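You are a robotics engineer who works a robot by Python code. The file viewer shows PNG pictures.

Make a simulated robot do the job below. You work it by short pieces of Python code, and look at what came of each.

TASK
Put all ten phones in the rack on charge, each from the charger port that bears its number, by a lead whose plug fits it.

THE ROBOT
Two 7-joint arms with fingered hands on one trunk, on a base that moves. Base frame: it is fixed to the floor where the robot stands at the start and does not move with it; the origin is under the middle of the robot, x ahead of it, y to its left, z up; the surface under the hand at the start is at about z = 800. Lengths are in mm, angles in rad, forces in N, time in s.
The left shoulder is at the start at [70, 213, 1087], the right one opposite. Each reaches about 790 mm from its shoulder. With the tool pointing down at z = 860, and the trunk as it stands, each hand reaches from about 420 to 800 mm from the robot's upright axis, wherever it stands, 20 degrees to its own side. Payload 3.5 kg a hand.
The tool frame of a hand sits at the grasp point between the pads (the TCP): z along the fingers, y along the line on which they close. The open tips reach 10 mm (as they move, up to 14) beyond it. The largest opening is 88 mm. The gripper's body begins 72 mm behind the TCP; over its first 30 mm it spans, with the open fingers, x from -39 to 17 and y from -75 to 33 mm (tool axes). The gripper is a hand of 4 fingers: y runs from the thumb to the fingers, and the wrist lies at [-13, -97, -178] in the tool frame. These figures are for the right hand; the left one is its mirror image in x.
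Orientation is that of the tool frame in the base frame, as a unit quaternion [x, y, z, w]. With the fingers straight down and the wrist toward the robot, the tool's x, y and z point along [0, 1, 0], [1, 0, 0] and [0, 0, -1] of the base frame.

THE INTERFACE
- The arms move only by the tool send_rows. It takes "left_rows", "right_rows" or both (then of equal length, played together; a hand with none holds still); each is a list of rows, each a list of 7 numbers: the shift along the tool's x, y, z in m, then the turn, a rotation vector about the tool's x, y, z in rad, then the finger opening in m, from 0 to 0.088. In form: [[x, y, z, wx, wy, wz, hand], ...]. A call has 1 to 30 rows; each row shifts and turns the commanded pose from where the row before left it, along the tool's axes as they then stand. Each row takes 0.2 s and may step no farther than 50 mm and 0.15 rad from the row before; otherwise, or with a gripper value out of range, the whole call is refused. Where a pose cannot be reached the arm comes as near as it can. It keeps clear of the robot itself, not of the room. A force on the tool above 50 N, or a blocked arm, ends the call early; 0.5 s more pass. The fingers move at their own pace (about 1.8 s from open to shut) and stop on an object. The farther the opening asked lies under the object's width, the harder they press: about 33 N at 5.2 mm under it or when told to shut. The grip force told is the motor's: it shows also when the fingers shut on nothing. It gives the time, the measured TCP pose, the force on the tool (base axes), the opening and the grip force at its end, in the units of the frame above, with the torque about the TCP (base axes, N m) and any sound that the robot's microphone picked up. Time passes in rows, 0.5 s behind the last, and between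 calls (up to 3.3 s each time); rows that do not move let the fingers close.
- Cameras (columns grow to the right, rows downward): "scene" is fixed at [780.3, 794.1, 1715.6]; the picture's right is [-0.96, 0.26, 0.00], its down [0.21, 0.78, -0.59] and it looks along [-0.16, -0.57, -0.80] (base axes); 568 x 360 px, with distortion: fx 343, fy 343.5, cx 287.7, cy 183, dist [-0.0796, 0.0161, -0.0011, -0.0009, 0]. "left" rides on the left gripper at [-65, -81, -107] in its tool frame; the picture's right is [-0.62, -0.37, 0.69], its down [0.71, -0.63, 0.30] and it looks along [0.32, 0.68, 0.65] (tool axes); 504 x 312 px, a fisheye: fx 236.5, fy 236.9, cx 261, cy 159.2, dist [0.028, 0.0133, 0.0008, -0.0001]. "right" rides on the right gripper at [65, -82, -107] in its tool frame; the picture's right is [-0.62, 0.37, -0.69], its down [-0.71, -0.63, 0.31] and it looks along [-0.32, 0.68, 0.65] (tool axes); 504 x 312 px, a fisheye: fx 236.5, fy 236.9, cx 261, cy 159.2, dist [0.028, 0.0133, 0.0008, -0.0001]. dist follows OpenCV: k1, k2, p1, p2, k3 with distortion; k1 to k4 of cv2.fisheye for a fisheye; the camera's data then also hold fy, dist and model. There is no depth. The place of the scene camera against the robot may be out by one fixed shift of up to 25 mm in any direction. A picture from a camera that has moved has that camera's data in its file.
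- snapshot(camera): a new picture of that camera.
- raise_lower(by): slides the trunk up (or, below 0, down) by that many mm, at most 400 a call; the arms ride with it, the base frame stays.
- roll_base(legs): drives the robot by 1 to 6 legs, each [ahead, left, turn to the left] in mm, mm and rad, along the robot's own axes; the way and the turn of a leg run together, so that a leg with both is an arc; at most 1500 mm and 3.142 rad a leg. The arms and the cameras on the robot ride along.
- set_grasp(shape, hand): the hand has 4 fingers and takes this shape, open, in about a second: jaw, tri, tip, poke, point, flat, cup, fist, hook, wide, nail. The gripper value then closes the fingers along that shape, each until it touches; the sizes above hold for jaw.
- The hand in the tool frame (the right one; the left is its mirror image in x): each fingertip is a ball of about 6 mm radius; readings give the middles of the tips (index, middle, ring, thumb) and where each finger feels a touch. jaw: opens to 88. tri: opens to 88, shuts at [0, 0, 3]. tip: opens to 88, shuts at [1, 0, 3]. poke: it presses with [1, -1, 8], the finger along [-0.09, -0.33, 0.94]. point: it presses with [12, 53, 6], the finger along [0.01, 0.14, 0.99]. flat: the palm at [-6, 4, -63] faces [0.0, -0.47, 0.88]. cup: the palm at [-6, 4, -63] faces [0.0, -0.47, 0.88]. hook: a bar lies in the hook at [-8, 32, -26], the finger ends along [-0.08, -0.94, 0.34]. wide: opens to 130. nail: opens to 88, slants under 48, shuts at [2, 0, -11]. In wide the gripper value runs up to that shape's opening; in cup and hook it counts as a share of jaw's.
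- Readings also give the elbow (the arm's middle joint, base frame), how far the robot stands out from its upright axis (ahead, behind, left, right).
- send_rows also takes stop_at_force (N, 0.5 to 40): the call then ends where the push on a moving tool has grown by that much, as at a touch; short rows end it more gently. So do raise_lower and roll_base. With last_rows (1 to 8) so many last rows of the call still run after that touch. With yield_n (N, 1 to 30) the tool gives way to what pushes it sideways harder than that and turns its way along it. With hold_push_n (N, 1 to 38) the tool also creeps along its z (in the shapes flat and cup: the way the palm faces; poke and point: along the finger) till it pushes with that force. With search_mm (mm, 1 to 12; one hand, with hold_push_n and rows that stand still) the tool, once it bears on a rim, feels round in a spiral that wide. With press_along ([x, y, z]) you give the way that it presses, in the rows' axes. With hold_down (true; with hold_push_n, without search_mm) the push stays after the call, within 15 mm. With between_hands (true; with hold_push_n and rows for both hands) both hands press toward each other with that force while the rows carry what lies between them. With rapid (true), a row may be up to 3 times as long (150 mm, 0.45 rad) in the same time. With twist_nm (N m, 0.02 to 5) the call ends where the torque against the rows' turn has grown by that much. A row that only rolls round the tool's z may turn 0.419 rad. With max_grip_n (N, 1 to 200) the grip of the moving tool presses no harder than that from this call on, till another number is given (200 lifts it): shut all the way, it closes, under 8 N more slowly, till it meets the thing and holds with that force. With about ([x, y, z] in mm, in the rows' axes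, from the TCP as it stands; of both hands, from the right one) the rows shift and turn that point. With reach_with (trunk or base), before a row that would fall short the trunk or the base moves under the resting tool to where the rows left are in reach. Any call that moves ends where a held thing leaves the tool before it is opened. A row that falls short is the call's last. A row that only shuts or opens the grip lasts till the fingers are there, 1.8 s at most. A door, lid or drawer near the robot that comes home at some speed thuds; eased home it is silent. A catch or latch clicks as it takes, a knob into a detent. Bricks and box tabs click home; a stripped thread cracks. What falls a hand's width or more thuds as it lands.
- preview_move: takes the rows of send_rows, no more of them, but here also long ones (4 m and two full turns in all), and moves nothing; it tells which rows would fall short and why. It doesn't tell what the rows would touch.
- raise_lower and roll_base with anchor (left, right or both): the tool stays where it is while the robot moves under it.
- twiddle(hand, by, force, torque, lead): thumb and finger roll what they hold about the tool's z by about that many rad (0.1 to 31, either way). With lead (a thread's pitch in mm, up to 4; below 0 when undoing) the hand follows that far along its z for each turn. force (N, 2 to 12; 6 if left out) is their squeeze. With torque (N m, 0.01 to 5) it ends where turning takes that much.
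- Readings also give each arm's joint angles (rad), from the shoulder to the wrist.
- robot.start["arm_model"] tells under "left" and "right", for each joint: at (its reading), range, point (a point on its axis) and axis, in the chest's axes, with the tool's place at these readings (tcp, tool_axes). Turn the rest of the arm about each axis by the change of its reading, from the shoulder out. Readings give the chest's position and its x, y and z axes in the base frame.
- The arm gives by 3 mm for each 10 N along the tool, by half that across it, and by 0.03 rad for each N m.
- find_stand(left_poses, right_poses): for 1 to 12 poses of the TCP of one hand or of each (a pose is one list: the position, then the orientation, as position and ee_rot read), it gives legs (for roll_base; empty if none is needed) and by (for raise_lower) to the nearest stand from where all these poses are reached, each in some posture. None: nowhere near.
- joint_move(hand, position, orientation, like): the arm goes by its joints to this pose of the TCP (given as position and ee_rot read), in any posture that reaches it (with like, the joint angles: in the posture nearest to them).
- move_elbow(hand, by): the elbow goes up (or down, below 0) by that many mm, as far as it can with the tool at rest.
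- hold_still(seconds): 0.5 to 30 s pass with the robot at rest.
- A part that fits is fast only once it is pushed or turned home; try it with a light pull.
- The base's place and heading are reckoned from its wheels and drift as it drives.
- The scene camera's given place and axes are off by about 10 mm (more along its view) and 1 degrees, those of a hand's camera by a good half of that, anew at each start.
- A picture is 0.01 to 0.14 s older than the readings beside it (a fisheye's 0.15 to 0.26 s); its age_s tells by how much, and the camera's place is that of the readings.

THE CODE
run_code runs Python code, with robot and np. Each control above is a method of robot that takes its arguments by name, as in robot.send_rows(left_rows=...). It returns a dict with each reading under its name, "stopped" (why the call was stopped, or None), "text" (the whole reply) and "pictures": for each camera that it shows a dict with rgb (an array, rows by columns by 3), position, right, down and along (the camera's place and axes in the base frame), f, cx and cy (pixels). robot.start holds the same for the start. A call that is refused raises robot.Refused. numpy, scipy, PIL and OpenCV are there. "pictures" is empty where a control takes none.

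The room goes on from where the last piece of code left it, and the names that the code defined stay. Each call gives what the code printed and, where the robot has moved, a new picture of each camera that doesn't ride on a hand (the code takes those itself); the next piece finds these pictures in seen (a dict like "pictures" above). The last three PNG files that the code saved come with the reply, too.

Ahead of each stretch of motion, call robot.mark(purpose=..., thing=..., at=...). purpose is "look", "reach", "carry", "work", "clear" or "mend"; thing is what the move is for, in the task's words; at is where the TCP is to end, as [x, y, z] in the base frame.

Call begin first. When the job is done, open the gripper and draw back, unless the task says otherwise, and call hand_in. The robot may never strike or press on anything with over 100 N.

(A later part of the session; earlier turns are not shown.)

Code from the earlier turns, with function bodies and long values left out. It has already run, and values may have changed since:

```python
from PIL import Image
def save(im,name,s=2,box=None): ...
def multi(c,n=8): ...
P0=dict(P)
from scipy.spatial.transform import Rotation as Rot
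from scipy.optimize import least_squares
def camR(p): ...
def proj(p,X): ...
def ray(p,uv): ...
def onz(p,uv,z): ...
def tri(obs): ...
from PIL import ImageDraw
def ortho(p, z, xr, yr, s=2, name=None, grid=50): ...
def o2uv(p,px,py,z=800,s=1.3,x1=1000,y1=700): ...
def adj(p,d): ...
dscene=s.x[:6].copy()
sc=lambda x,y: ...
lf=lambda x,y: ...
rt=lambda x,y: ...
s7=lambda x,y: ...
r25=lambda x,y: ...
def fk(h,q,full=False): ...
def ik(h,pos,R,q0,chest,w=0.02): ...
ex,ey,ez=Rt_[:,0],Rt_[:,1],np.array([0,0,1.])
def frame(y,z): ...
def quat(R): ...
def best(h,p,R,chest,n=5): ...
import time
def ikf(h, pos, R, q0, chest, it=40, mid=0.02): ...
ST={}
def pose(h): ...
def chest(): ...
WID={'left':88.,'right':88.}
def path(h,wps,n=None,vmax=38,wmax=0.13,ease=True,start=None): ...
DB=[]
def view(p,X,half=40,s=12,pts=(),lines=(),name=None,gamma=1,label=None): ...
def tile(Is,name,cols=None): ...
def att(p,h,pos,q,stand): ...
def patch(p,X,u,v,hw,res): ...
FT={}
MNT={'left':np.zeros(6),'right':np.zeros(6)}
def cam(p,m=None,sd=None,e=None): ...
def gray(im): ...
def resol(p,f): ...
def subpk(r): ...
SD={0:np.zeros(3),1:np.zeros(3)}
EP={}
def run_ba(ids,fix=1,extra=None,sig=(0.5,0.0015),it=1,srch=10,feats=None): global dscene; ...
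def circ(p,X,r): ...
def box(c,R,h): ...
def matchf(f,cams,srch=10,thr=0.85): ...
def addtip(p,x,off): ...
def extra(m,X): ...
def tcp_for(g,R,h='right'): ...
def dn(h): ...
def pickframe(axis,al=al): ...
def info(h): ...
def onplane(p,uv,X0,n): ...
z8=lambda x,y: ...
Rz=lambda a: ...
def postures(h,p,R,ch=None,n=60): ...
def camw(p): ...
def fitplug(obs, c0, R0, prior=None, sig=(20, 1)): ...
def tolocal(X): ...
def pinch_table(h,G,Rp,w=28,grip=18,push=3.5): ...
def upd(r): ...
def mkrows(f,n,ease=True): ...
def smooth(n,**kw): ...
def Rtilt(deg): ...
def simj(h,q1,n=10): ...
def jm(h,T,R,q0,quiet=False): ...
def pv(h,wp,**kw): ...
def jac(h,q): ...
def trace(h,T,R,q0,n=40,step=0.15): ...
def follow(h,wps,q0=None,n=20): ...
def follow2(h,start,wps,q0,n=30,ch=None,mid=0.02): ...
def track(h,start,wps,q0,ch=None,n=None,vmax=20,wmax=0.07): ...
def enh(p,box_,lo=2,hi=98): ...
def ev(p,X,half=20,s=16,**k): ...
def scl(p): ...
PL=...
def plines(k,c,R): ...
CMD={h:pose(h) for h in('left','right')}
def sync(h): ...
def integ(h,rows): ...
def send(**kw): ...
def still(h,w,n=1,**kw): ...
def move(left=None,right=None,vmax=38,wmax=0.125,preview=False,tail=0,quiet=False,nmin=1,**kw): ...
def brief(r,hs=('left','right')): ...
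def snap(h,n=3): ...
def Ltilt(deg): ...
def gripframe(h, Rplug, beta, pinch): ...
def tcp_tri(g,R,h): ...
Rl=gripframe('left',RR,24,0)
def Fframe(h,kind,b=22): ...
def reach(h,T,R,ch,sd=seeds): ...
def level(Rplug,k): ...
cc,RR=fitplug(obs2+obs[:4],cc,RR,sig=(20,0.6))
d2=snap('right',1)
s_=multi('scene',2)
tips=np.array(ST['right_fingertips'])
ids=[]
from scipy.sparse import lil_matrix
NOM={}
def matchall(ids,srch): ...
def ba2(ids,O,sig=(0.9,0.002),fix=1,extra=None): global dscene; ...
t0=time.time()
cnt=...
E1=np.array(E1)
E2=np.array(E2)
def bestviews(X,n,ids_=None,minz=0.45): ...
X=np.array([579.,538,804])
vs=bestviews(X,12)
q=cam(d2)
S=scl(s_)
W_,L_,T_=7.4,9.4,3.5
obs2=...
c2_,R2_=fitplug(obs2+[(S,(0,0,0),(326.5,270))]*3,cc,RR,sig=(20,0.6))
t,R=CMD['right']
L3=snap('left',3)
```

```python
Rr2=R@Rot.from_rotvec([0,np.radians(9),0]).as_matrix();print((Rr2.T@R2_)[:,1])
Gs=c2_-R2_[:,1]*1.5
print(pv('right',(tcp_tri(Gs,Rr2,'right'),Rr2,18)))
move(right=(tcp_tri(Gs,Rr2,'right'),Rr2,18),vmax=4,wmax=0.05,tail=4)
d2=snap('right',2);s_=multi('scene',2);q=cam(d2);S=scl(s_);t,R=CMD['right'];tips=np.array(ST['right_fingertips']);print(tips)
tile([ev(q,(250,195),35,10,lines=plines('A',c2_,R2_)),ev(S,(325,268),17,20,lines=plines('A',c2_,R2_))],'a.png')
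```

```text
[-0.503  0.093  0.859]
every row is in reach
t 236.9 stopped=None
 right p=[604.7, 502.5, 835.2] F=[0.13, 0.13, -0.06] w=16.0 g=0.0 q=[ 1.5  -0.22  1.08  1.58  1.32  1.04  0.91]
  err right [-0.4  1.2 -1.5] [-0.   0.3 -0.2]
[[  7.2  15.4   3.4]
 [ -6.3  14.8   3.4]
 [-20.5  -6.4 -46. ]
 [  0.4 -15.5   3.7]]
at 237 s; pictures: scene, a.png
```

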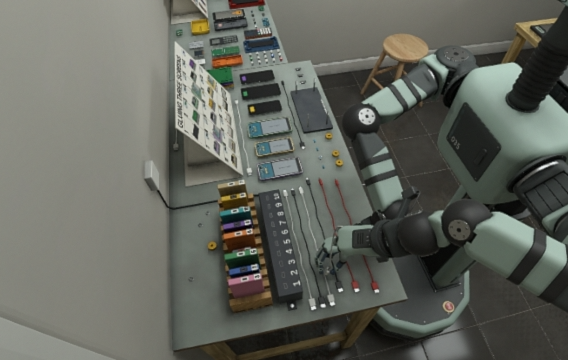

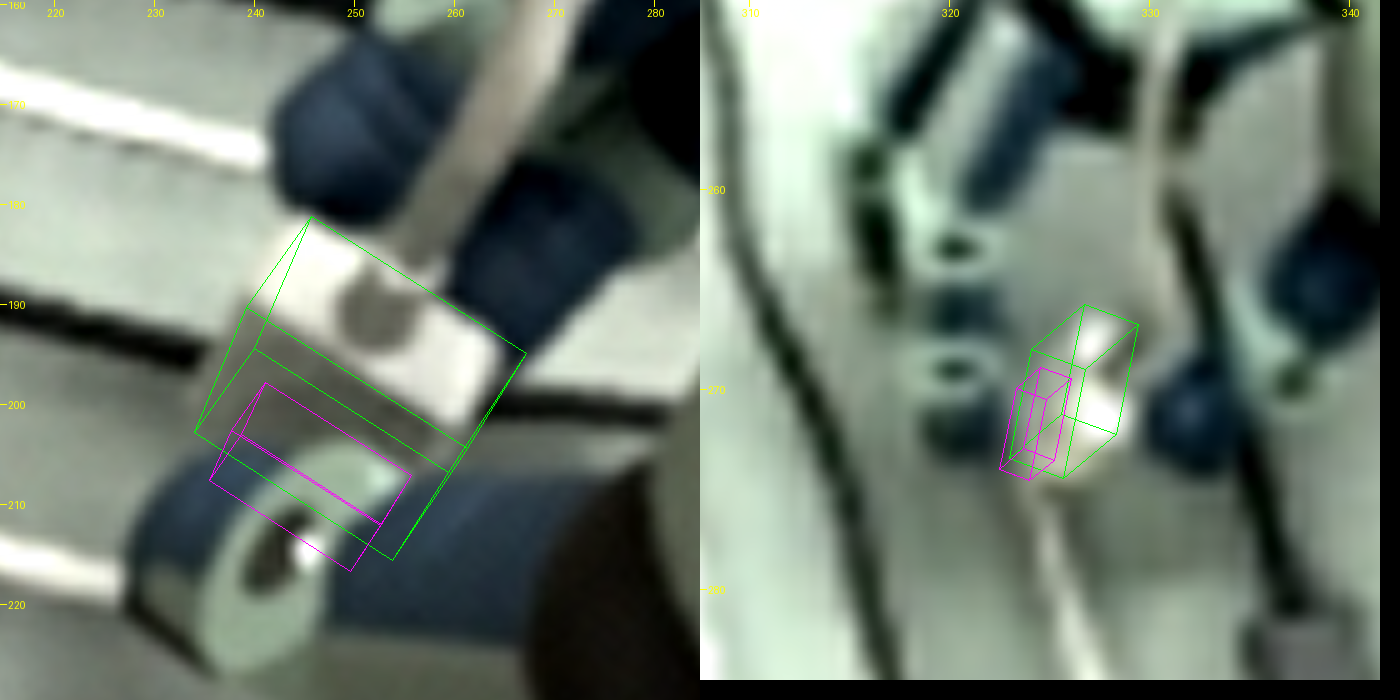

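```python
r=still('right',0,6,max_grip_n=7);brief(r,['right']);print(ST['right_fingertips'])
d2=snap('right',2);s_=multi('scene',2);q=cam(d2);S=scl(s_)
tile([ev(q,(250,195),35,10,lines=plines('A',c2_,R2_)),ev(S,(325,268),17,20,lines=plines('A',c2_,R2_))],'a.png')
```

```text
t 238.8 stopped=None
 right p=[604.7, 502.6, 835.1] F=[0.15, 0.0, 0.02] w=2.0 g=6.9 q=[ 1.5  -0.22  1.08  1.58  1.32  1.04  0.91]
   touch [[8.1, 3.3, 3.7], [-6.5, 4.8, 3.0], None, [0.4, -4.9, 3.5]]
[[8.0, 5.3, 4.1], [-7.3, 8.4, 3.3], [-20.9, -5.8, -51.6], [0.3, -9.1, 2.7]]
at 239 s; pictures: scene, a.png
```

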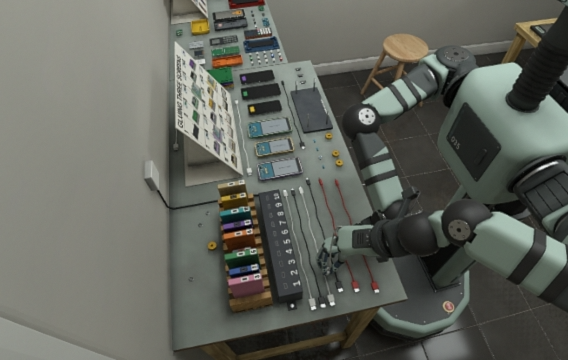

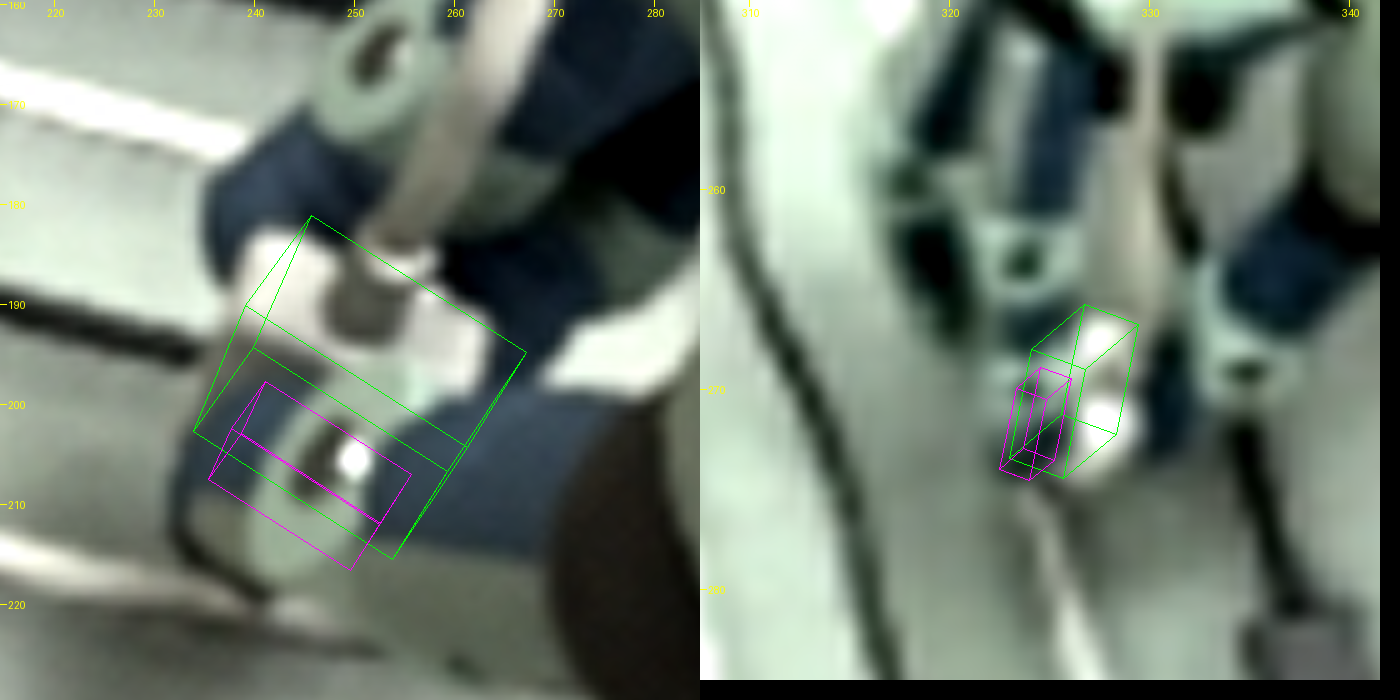

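```python
r=still('right',0,4,max_grip_n=18);brief(r,['right']);print(ST['right_fingertips'])
d2=snap('right',3);s_=multi('scene',3);L3=snap('left',3);q=cam(d2);S=scl(s_)
tile([ev(q,(249,192),20,14),ev(S,(326,270),10,28),ev(cam(L3),c2_,14,20)],'a.png')
```

```text
t 239.9 stopped=None
 right p=[604.7, 502.6, 835.2] F=[0.02, -0.1, 0.03] w=2.2 g=12.5 q=[ 1.5  -0.22  1.08  1.58  1.32  1.04  0.91]
   touch [[7.9, 3.2, 2.7], [-3.8, 3.2, 3.6], None, [-0.7, 0.0, 1.1]]
[[9.3, 5.2, 3.1], [-6.9, 5.8, 2.7], [-21.0, -3.4, -55.0], [-2.5, -2.4, -0.1]]
at 240 s; pictures: scene, a.png
```

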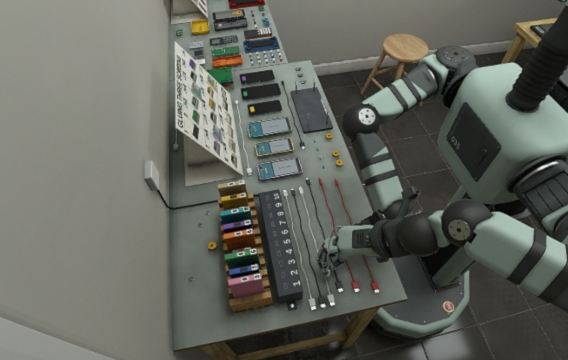

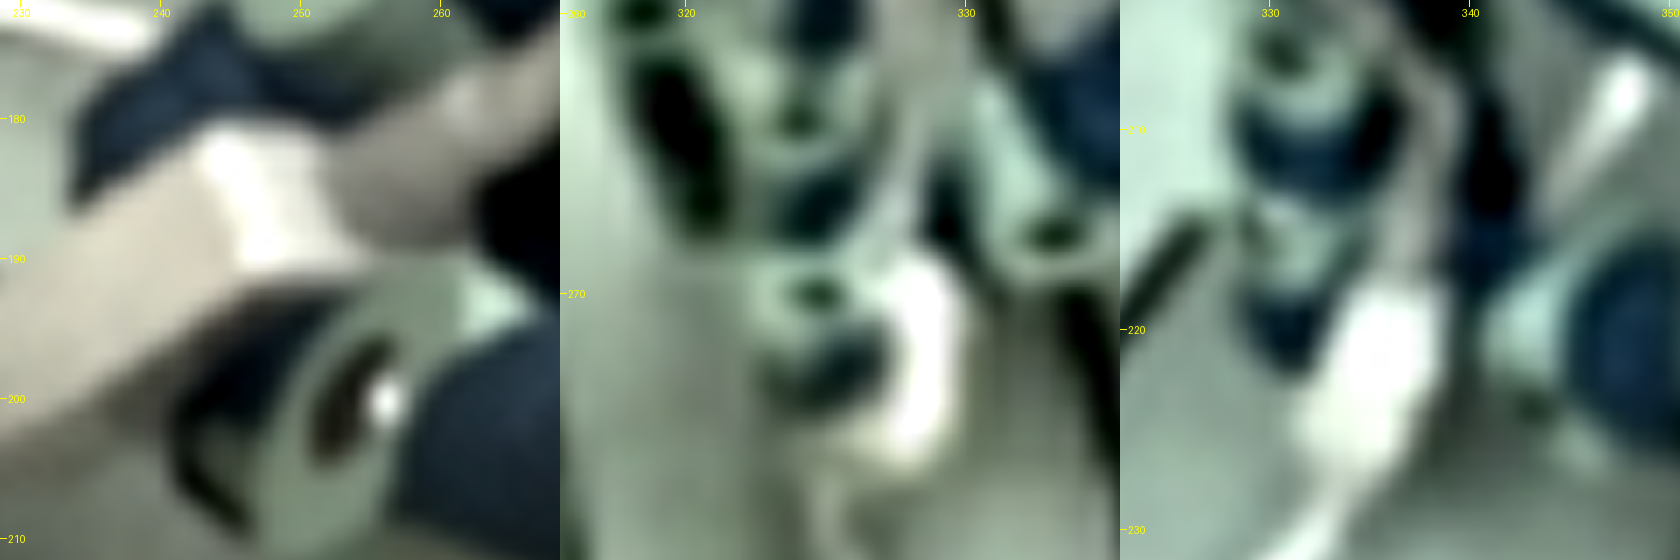

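```python
robot.mark(purpose='mend',thing='white lead, USB plug',at=[570,500,885])
r=still('right',34,4,max_grip_n=14)
p,R=CMD['right']
RA3=Rz(-.35)@frame(ey,np.cos(.5)*ex-np.sin(.5)*ez)
wp=[(p-R[:,0]*35+[0,0,15],R,40),([560,470,885],Rz(.6)@Rtilt(10),40),([555,510,890],RA3,40)]
o=track('right',CMD['right'],wp,ST['right_joint angles']);print(o[::6].round(2),o[-1].round(2));print(pv('right',wp))
```

```text
[[ 1.51 -0.22  1.08  1.58  1.31  1.04  0.9   0.    0.16]
 [ 1.71 -0.05  0.96  1.87  0.95  0.96  0.53  0.    0.35]
 [ 1.91  0.04  0.86  1.96  0.53  0.66 -0.03  0.    0.44]
 [ 2.02  0.02  0.84  1.94  0.46  0.41 -0.34  0.    0.42]
 [ 2.1  -0.24  0.85  1.94  0.68  0.56 -0.32  0.    0.16]] [ 2.11 -0.38  0.87  1.92  0.87  0.65 -0.3  17.62  0.02]
right hand would fall short: row 21 (row 21: joint 2, 5 at its end (1 is at the shoulder); short by 3.0 mm and 0.087 rad; another posture of the arm reaches the last pose
at 243 s; pictures: scene
```

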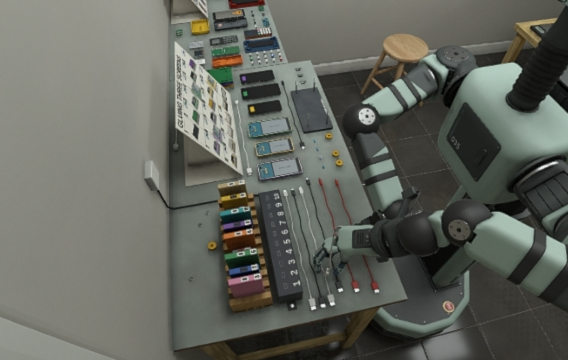

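```python
RA3=frame(ey,np.cos(.55)*ex-np.sin(.55)*ez)
move(right=[(p-R[:,0]*40+[0,0,20],R,40),([570,420,890],Rz(.7)@Rtilt(10),40)],vmax=25,quiet=True)
wp=[([590,420,905],RA3,40)];print(pv('right',wp))
Rl2=Rz(.33)@Rl
smooth(14,right=wp,left=([640,490,1130],Rl2,0))
r=upd(robot.set_grasp(shape='tip',hand='right'));WID['right']=88
r=still('right',30,10,max_grip_n=14)
da=snap('right',1);d=snap('right',1);s_=multi('scene',2);L3=snap('left',2)
save(d,'a.png',2);save(L3,'b.png',2);view(s_,(310,245),30,10,name='c.png')
```

```text
every row is in reach
t 249.3 stopped=None
 left p=[641.3, 490.6, 1129.7] F=[0.2, 0.2, 0.7] w=3.3 g=14.2 q=[ 2.42  0.55  1.1   1.81  0.98 -0.22 -0.16]
   touch [[-2.7, 0.4, 0.8], [5.2, 8.1, 4.1], None, [0.2, -2.0, 2.0]]
 right p=[589.5, 421.3, 905.2] F=[0.6, 0.0, 0.5] w=38.1 g=0.1 q=[ 2.05 -0.16  0.28  2.15 -0.62  1.08 -2.12]
  err left [ 1.3  0.6 -0.3] [-0.   0.2 -0.4]
  err right [-0.5  1.3  0.2] [ 0.1  0.1 -0.3]
at 254 s; pictures: scene, a.png, b.png, c.png
```

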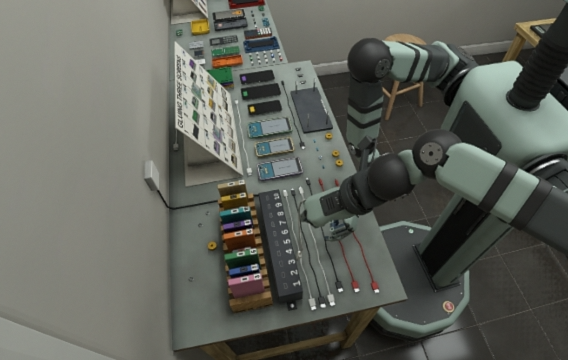

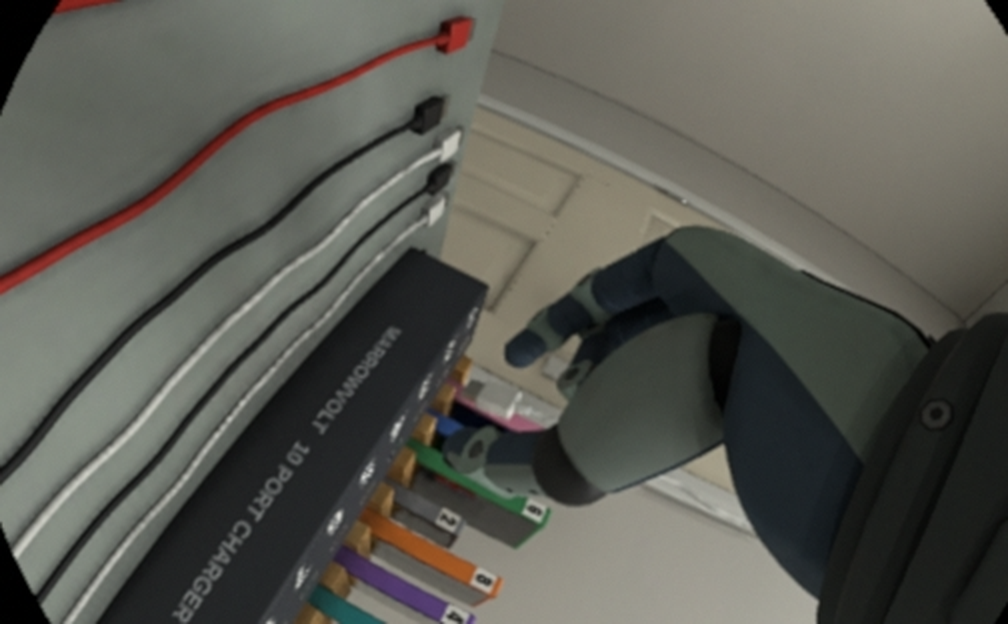

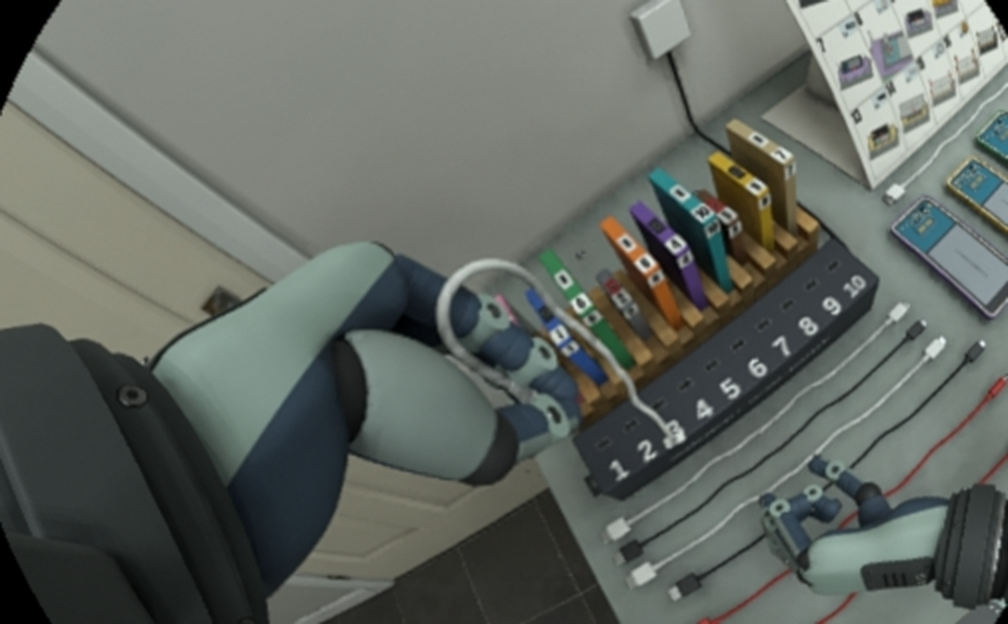

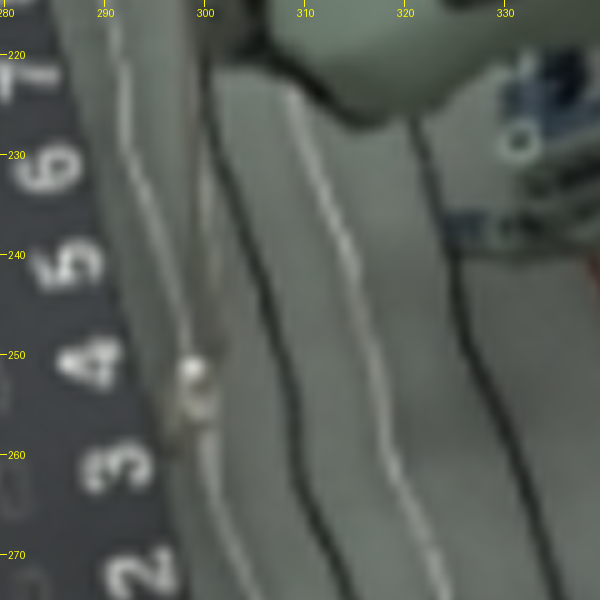

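```python
X,e=tri([(cam(d),(248,198)),(cam(L3),(337,218)),(scl(s_),(298.5,254.5))]);print(X,e)
tile([ev(da,(248,198),20,12),ev(cam(L3),X,12,20),ev(scl(s_),X,10,24)],'a.png')
```

```text
[675.713 468.245 900.969] [array([-0.4,  1.7]), array([-0.2,  1.4]), array([-0.2,  0.1])]
at 254 s; pictures: a.png
```

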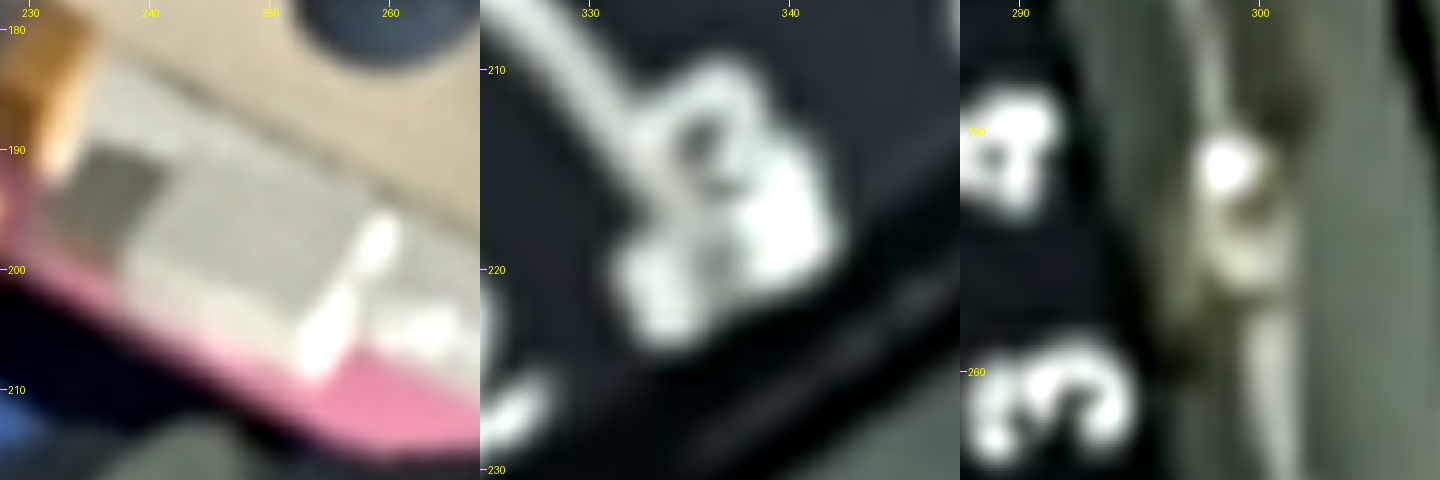

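```python
RdnA=np.array([ey,-ez,-ex]).T;q=cam(da);S=scl(s_);ql_=cam(L3)
obs=[(q,(W_,L_,T_),(242,191)),(q,(-W_,L_,T_),(238.3,199.3)),(q,(-W_,L_,-T_),(238,203.5)),(q,(W_,-L_,T_),(258,195.5)),(q,(-W_,-L_,T_),(252.5,205.5)),(q,(-W_,-L_,-T_),(253.5,209.5)),(q,(6,L_+9,2.25),(234.5,189.5)),(q,(-6,L_+9,2.25),(231,196)),
(ql_,(W_,-L_,0),(341,216.5)),(ql_,(-W_,-L_,0),(332.5,221.7)),(S,(0,-L_,0),(299.3,253.7))]
cc,RR=fitplug(obs,X,RdnA,sig=(20,0.6));print(cc,RR)
def gripII(h,Rplug,beta,ydir):
    # cord on the ring side; pinch along the plug axis nearest to ydir
    a=Rplug[:,1];k=0 if abs(Rplug[:,0]@ydir)>abs(Rplug[:,2]@ydir) else 2
    y=Rplug[:,k]*np.sign(Rplug[:,k]@ydir);x=np.cross(y,a);idx=x if h=='right' else -x
    b=np.radians(beta);return frame(y,np.cos(b)*a-np.sin(b)*idx)
Rr=gripII('right',RR,44,ey);print(Rr)
Gs=cc-RR[:,1]*0.5
wp=[(tcp_for(Gs-ex*30,Rr),Rr,28),(tcp_for(Gs,Rr),Rr,27)];print(pv('right',wp))
move(right=wp,vmax=16,tail=3)
d=snap('right',2);s_=multi('scene',2);L3=snap('left',2);t,R=CMD['right'];tips=np.array(ST['right_fingertips'])[[0,3]]
tile([ev(x,cc,hf,sc_,lines=plines('A',cc,RR)+[(circ(x,t+R@y,6),(255,255,0)) for y in tips]) for x,hf,sc_ in ((cam(d),30,9),(cam(L3),27,10),(scl(s_),13,20))],'a.png')
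```

```text
res px [ 0.8 -0.4 -1.3 -0.3 -1.3  0.4  1.1  0.5  1.4 -0.7 -0.1  0.1  0.1  0.2 -1.3  0.3 -9.2  4.8  8.2 -4.5 -0.1 -0.7]
[676.063 468.431 901.347] [[ 0.226  0.261 -0.939]
 [ 0.973 -0.018  0.229]
 [ 0.043 -0.965 -0.258]]
[[-0.494  0.226  0.84 ]
 [ 0.152  0.973 -0.172]
 [-0.856  0.043 -0.515]]
every row is in reach
t 256.6 stopped=None
 right p=[674.0, 470.4, 904.3] F=[0.3, -0.03, -0.03] w=26.8 g=0.1 q=[ 1.87 -0.04  0.72  1.78  0.16  0.95 -1.75]
  err right [-0.1  1.6  0.8] [-0.1  0.3 -0.1]
at 257 s; pictures: scene, a.png
```

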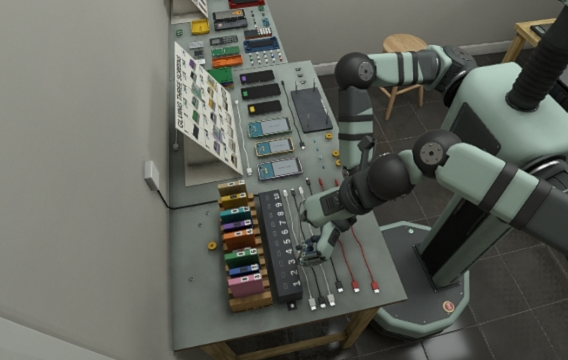

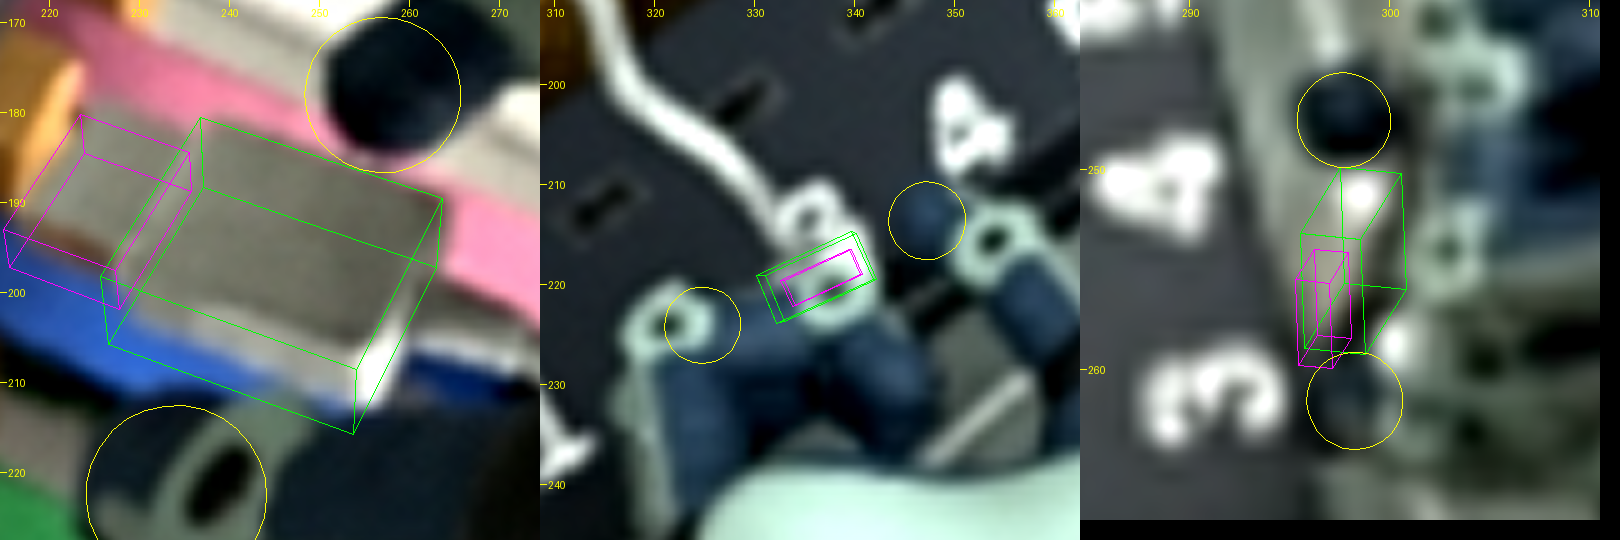

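```python
r=still('right',0,6,max_grip_n=7);r=still('right',0,3,max_grip_n=16);brief(r,['right']);info('right')
d=snap('right',3);ev(cam(d),(240,196),30,14,name='a.png')
# port positions from the close pictures
Is=[]
for k in ('p1','p3','p6','p10'):
    f=FT[k];c=sorted([(resol(camw(DB[i]),f),i) for i in ids if i in EP and patch(camw(DB[i]),f['X'],f['u'],f['v'],f['hw'],f['hw'])[1]],reverse=True)[:6]
    for _,i in c:
        im=patch(camw(DB[i]),f['X'],f['u'],f['v'],10,0.1)[0];lo,hi=np.percentile(im,[1,99]);I=Image.fromarray((np.clip((im-lo)/(hi-lo),0,1)*255).astype(np.uint8));D=ImageDraw.Draw(I);D.rectangle([100-62,100-25,100+62,100+25],outline=(0,255,0));D.text((2,2),k+' %d'%i);Is.append(I)
tile(Is,'b.png',6);print({k:FT[k]['X'].round(1) for k in FT if k[0]=='n' or k[:2]=='lb'})
```

```text
t 259.6 stopped=None
 right p=[674.1, 470.3, 904.4] F=[0.07, -0.06, 0.11] w=8.9 g=16.0 q=[ 1.87 -0.04  0.72  1.78  0.16  0.95 -1.75]
   touch [[2.8, 8.1, 3.4], None, None, [-0.2, -7.7, 3.3]]
  tips [[2.1, 11.2, 3.8], [0.3, -10.8, 2.1]] mid [676.  470.2 901.9] touch [[2.8, 8.1, 3.4], None, None, [-0.2, -7.7, 3.3]]
{'n1': array([694.4, 516.7, 861.1]), 'n2': array([691.1, 488.7, 861.2]), 'n3': array([694.3, 459.3, 861.3]), 'n4': array([690.7, 434.2, 861.3]), 'n5': array([686.6, 405. , 861.5]), 'n6': array([686.4, 375.5, 861.5]), 'n7': array([729.2, 328.3, 794. ]), 'n8': array([694.4, 309.9, 856.2]), 'n9': array([681.7, 262.2, 861.9]), 'n10': array([687.9, 252.5, 862.1]), 'lb_pink': array([778.6, 524.1, 952.6]), 'lb_blue': array([780. , 495.2, 933.9]), 'lb_green': array([774.5, 460.8, 958.6]), 'lb_grey': array([788.6, 432.5, 908.4]), 'lb_orange': array([774. , 400.5, 946.5]), 'lb_purple': array([774.5, 372.2, 939.4]), 'lb_teal': array([770.2, 340.5, 956.4]), 'lb_brown': array([783. , 313.7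, 912.8]), 'lb_yellow': array([772.9, 282.1, 931.5]), 'lb_tan': array([768.7, 252.3, 948.5])}
at 260 s; pictures: scene, a.png, b.png
```

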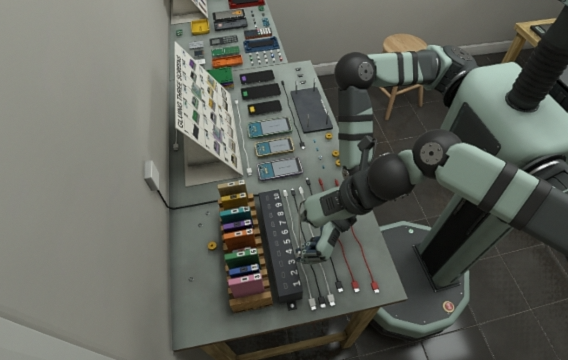

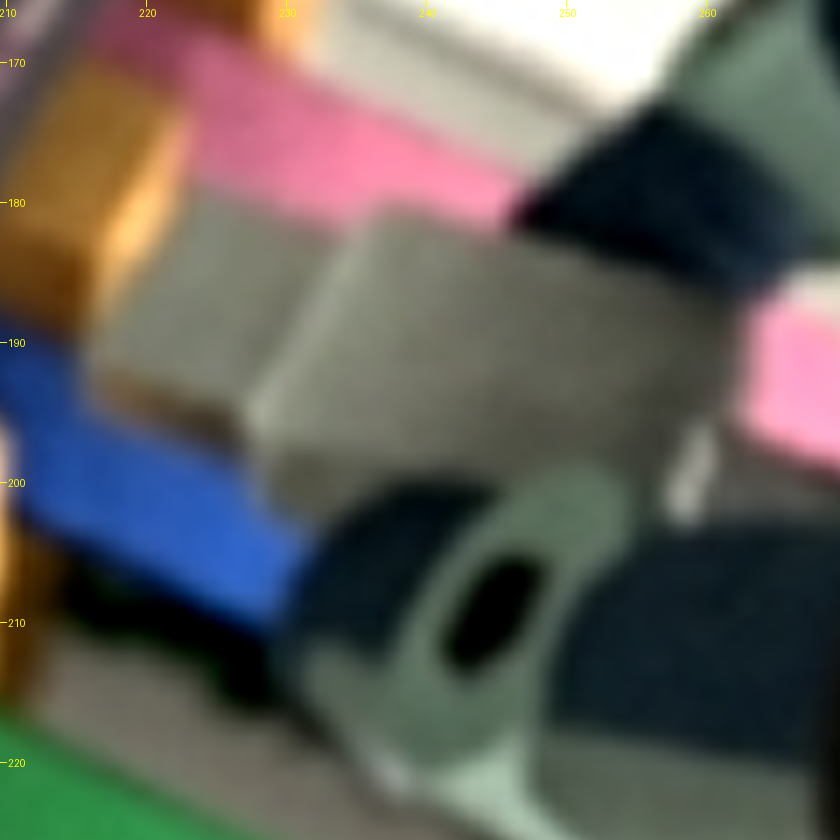

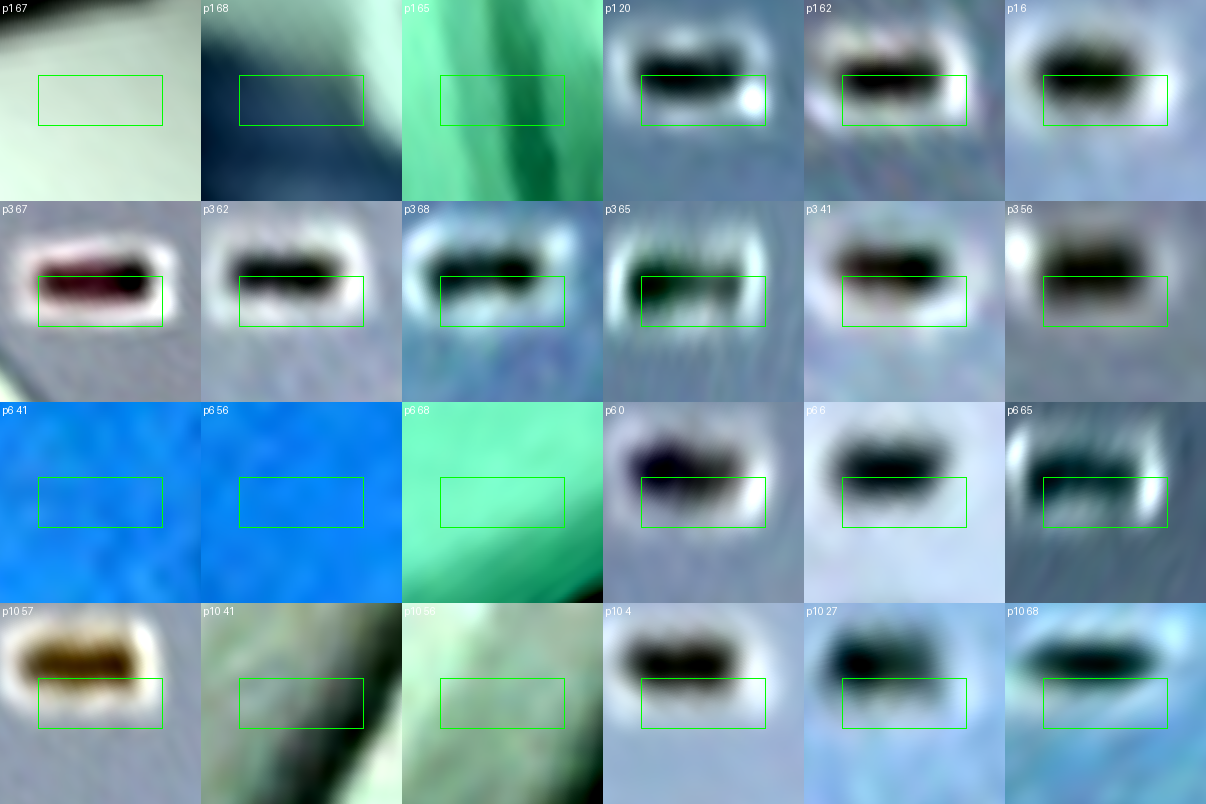

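```python
def camc(p):
    # camera from the mean of the reported camera pose and the commanded/measured TCP
    h=p['hand'];t,R=p['tcp'];q=dict(p);C=camR(p).T
    q['position']=0.6*p['position']+0.4*(t+R@NOM[h][0]);Cm=Rot.from_matrix([C,R@NOM[h][1]]).mean().as_matrix()
    q['right'],q['down'],q['along']=Cm.T;return cam(q)
def camtool(p):
    h=p['hand'];q=dict(p);q['position']=NOM[h][0].copy();q['right'],q['down'],q['along']=NOM[h][1].T;return cam(q)
def tcp_est(p):
    h=p['hand'];t,R=p['tcp'];C=camR(p).T;R2=C@NOM[h][1].T;Rm=Rot.from_matrix([R,R2]).mean().as_matrix()
    return 0.5*t+0.5*(p['position']-Rm@NOM[h][0]),Rm
def inhand(p,clicks,c0,R0,k=0,y0=0.,sy=0.4):
    q=camtool(p)
    return fitplug([(q,x,u) for x,u in clicks],c0,R0,prior=lambda c,R:np.r_[(c[1]-y0)/sy,R[[0,2],k]/0.08],sig=(20,0.5))
t,R=CMD['right']
cA,RA_=inhand(d,[((W_,L_,T_),(236.5,180.3)),((-W_,L_,T_),(227.3,195.5)),((-W_,L_,-T_),(229.5,202.3)),((W_,-L_,T_),(263,187.5)),((6,L_+9,2.25),(223.5,179)),((-6,L_+9,2.25),(215.5,191)),((-6,L_+9,-2.25),(216,194.7)),((-6,L_,-2.25),(227,198.3))],R.T@(cc-t),R.T@RR)
print(cA,RA_)
TH=-0.039;Rt_=Rz(TH);ex,ey=Rt_[:,0],Rt_[:,1];RdnA=np.array([ey,-ez,-ex]).T
PORT={k:np.array([721.3,464.0,861.3])-ey*30*(k-3) for k in range(1,11)}
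def place(cH,RH,tip,Rplug,k):
    R=Rplug@RH.T;ltip=cH+RH[:,1]*(PL[k]['b'][1]+PL[k]['m'][1]);return np.array(tip)-R@ltip,R
T,R=place(cA,RA_,PORT[3]+[0,0,6],RdnA,'A');print(T,R)
robot.mark(purpose='carry',thing='white lead, USB plug to port 3',at=T.tolist())
move(right=[(T+[-8,0,14],R,0),(T,R,0)],left=([705,505,1115],Rl2,0),vmax=12,tail=2)
d=snap('right',3);L3=snap('left',3);s_=multi('scene',3)
def portl(X,hw=(6.25,2.5)): return (np.array([X+ey*a*hw[0]+ex*b*hw[1] for a,b in((1,1),(1,-1),(-1,-1),(-1,1),(1,1))]),(255,255,0))
t,R=tcp_est(d);lines=plines('A',t+R@cA,R@RA_)+[portl(PORT[k]) for k in (2,3,4)]
tile([ev(camc(d),PORT[3]+[0,0,10],30,11,lines=lines),ev(camc(L3),PORT[3],15,22,lines=lines)],'a.png')
```

```text
res px [ 0.1 -0.7 -0.2 -0.4 -1.9 -0.   0.3  0.   0.1 -0.3 -0.  -0.2  0.1  0.7  1.5  1.2]
[2.044 0.396 3.539] [[-0.018  0.681  0.732]
 [ 0.998 -0.032  0.055]
 [ 0.061  0.732 -0.679]]
[720.395 463.461 889.769] [[-0.732 -0.016  0.681]
 [ 0.01   0.999  0.034]
 [-0.681  0.032 -0.732]]
t 261.9 stopped=None
 left p=[706.7, 505.4, 1115.4] F=[-0.04, -0.03, -0.25] w=3.3 g=13.9 q=[ 2.32  0.47  1.02  1.54  0.89 -0.27 -0.32]
   touch [[-3.5, 0.0, 1.4], [5.3, 8.6, 3.4], None, [-0.4, -2.2, 2.2]]
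 right p=[718.3, 464.1, 889.8] F=[0.2, 0.27, 0.15] w=8.8 g=15.5 q=[ 1.88  0.04  0.58  1.5  -0.15  0.26 -1.86]
   touch [[2.5, 8.2, 3.7], None, None, [2.1, -7.3, 2.6]]
  err left [1.7 0.4 0.4] [-0.2 -0.2  0.3]
  err right [-2.1  0.6  0. ] [ 0.  -0.2 -0.4]
at 262 s; pictures: scene, a.png
```

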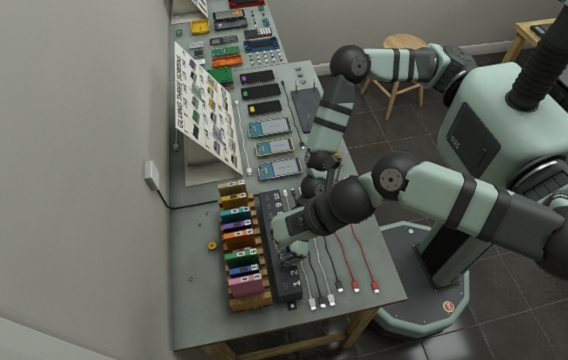

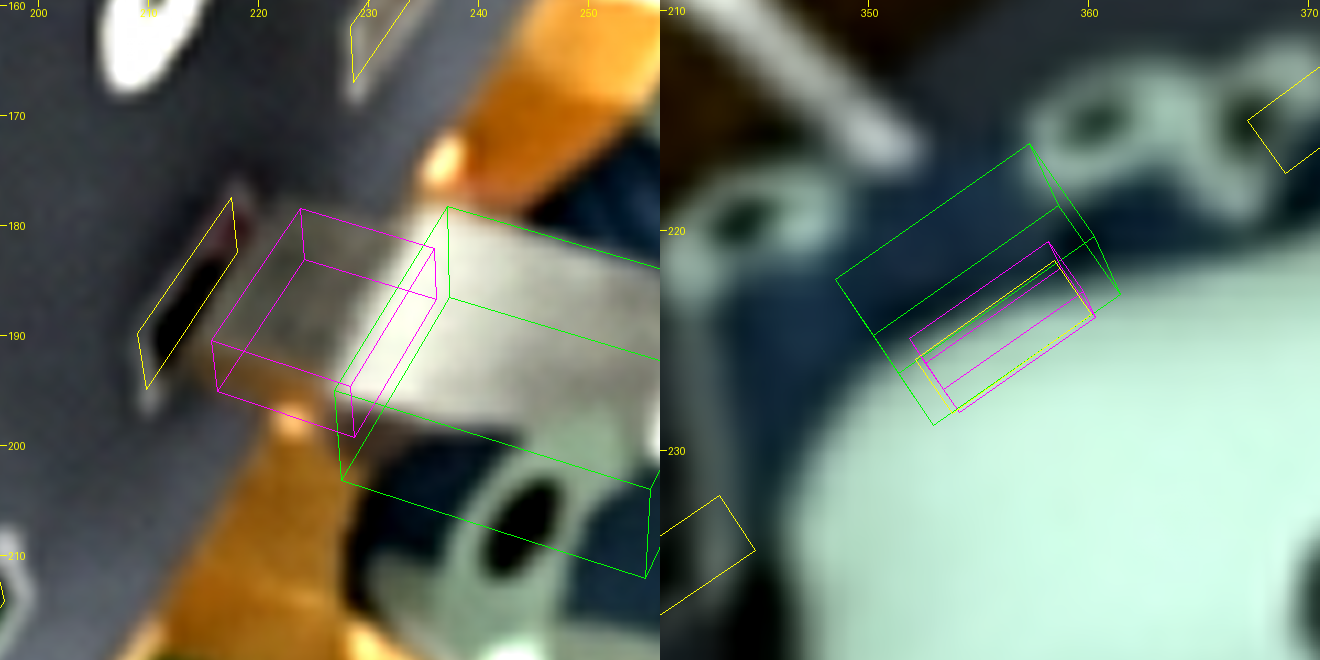

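```python
cA,RA_=inhand(d,[((W_,L_,T_),(233.8,178.5)),((-W_,L_,T_),(225.8,194.7)),((6,L_+9,2.25),(221.7,177.7)),((-6,L_+9,2.25),(213.8,190)),((-6,L_+9,-2.25),(214.5,194.5)),((-W_,-L_,T_),(254.5,202.5))],cA,RA_)
def tipw(p,cH,RH,k):
    t,R=tcp_est(p);return t+R@(cH+RH[:,1]*(PL[k]['b'][1]+PL[k]['m'][1])),R@RH
tp,Rw=tipw(d,cA,RA_,'A');print(cA,'tip-port',tp-PORT[3],'\n',Rt_.T@Rw,tcp_est(d)[0]-CMD['right'][0])
t,R=tcp_est(d);lines=plines('A',t+R@cA,R@RA_)+[portl(PORT[k],(7.5,3.7)) for k in (2,3,4)]
tile([ev(camc(d),PORT[3]+[0,0,3],16,22,lines=lines),ev(camc(d),PORT[3]+[0,0,3],16,22)],'a.png')
```

```text
res px [ 0.7 -0.2 -0.1 -0.3 -0.3 -0.1 -0.1  0.2 -0.1  0.3 -0.1  0.1]
[3.571 0.158 3.337] tip-port [-3.092 -1.01   4.197] 
 [[-0.013 -0.004 -1.   ]
 [ 0.999 -0.035 -0.013]
 [-0.035 -0.999  0.004]] [-1.759 -0.137 -0.916]
at 262 s; pictures: a.png
```

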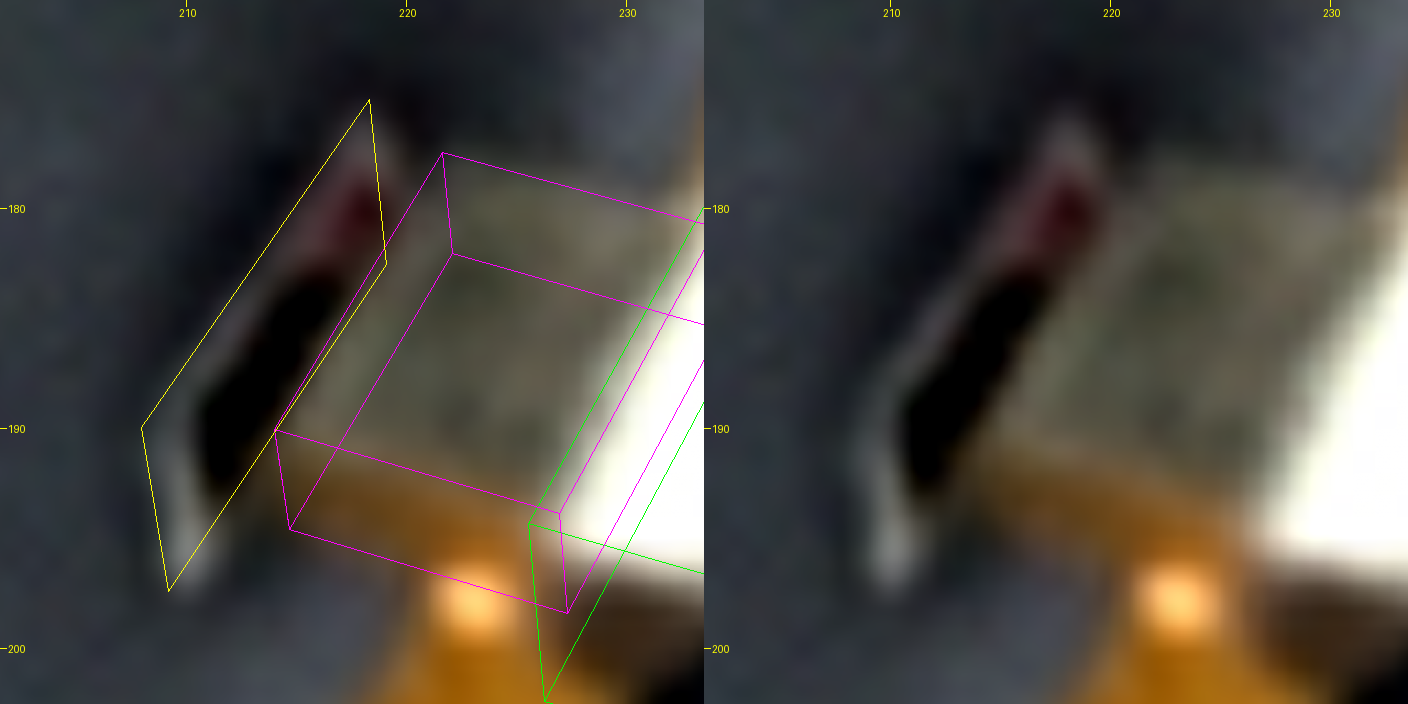

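```python
robot.mark(purpose='work',thing='white lead, USB plug into port 3',at=(PORT[3]+[0,0,10]).tolist())
def nudge(h,dp,**kw):
    p,R=CMD[h];return move(**{h:(p+np.array(dp,float),R,WID[h])},**kw)
nudge('right',[2.9,1.0,-1.5],quiet=True,tail=1)
d1=snap('right',2)
r=nudge('right',[0,0,-13],vmax=1.5,stop_at_force=2.5)
d=snap('right',2);t,R=tcp_est(d);print(tipw(d,cA,RA_,'A')[0]-PORT[3])
tile([ev(camc(x),PORT[3]+[0,0,6],24,14) for x in (d1,d)],'a.png')
```

```text
t 264.2 stopped=stopped in row 6 (right hand): the force on the tool changed by as much as was asked; the commanded pose now lies on the row's line, as far along as the tool got
 right p=[722.4, 463.9, 883.9] F=[0.9, -0.9, 1.5] w=8.8 g=15.9 q=[ 1.87  0.02  0.57  1.47 -0.16  0.25 -1.86]
   touch [[2.1, 7.0, 4.7], None, None, [4.2, -7.3, 2.6]]
  err right [-0.9 -0.6  8.6] [ 0.1 -0.1 -0.5]
[ 1.015 -0.21  -0.569]
at 264 s; pictures: scene, a.png
```

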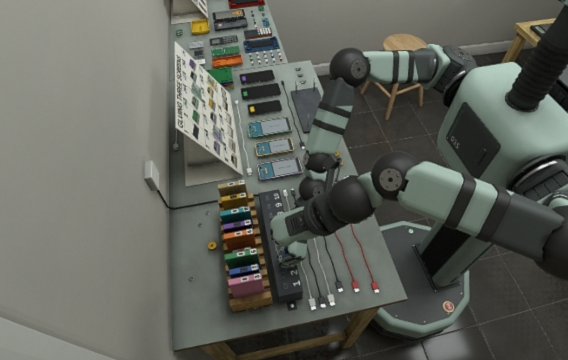

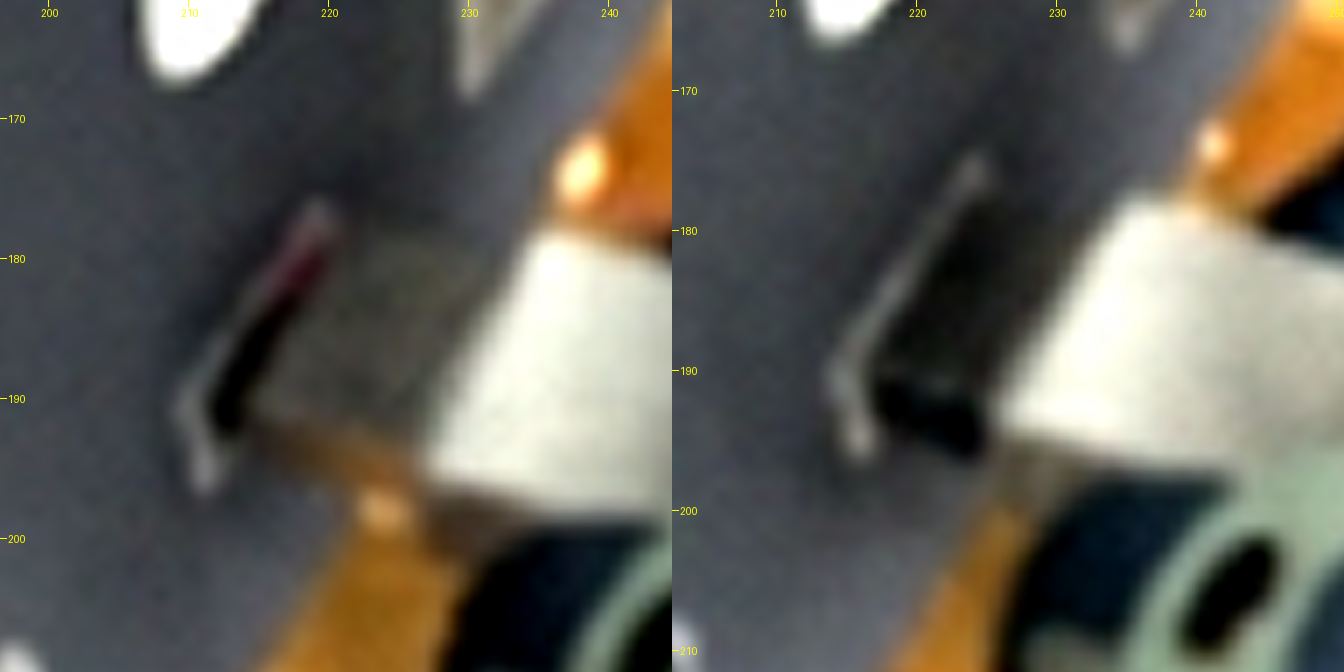

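```python
names=['upd','pose','sync','send','still','move','smooth','nudge','pv','brief','info','dn','track','snap','multi','cam','camw','camc','camtool','scl','tcp_est','tolocal','proj','onz','tri','ortho','view','ev','tile','save','box','circ','plines','portl','fitplug','inhand','place','tipw']
np.set_printoptions(precision=3,suppress=True)
for n in ['RpickA','RinsA','LinsP','Rdn','RdnA','Rl2','cA','RA_']:
    print(n,globals().get(n))
s=multi('scene',8); save(s['rgb'],'s.png',3)
pr=snap('right'); pl=snap('left')
save(pr['rgb'],'r.png',3); save(pl['rgb'],'l.png',3)
```

```text
RpickA [[ 0.03   0.999  0.029]
 [ 0.719 -0.042  0.694]
 [ 0.695 -0.    -0.719]]
RinsA [[-0.694  0.042  0.719]
 [ 0.029  0.999 -0.03 ]
 [-0.719  0.    -0.695]]
LinsP [[ 0.694 -0.042  0.719]
 [-0.029 -0.999 -0.03 ]
 [ 0.719 -0.    -0.695]]
Rdn [[ 0.999 -0.     0.042]
 [-0.042 -0.     0.999]
 [-0.    -1.     0.   ]]
RdnA [[ 0.039 -0.    -0.999]
 [ 0.999 -0.     0.039]
 [ 0.    -1.     0.   ]]
Rl2 [[ 0.005  0.997 -0.078]
 [ 0.965 -0.025 -0.262]
 [-0.264 -0.074 -0.962]]
cA [3.571 0.158 3.337]
RA_ [[ 0.022  0.684  0.729]
 [ 0.997 -0.068  0.034]
 [ 0.073  0.726 -0.684]]
at 264 s; pictures: s.png, r.png, l.png
```

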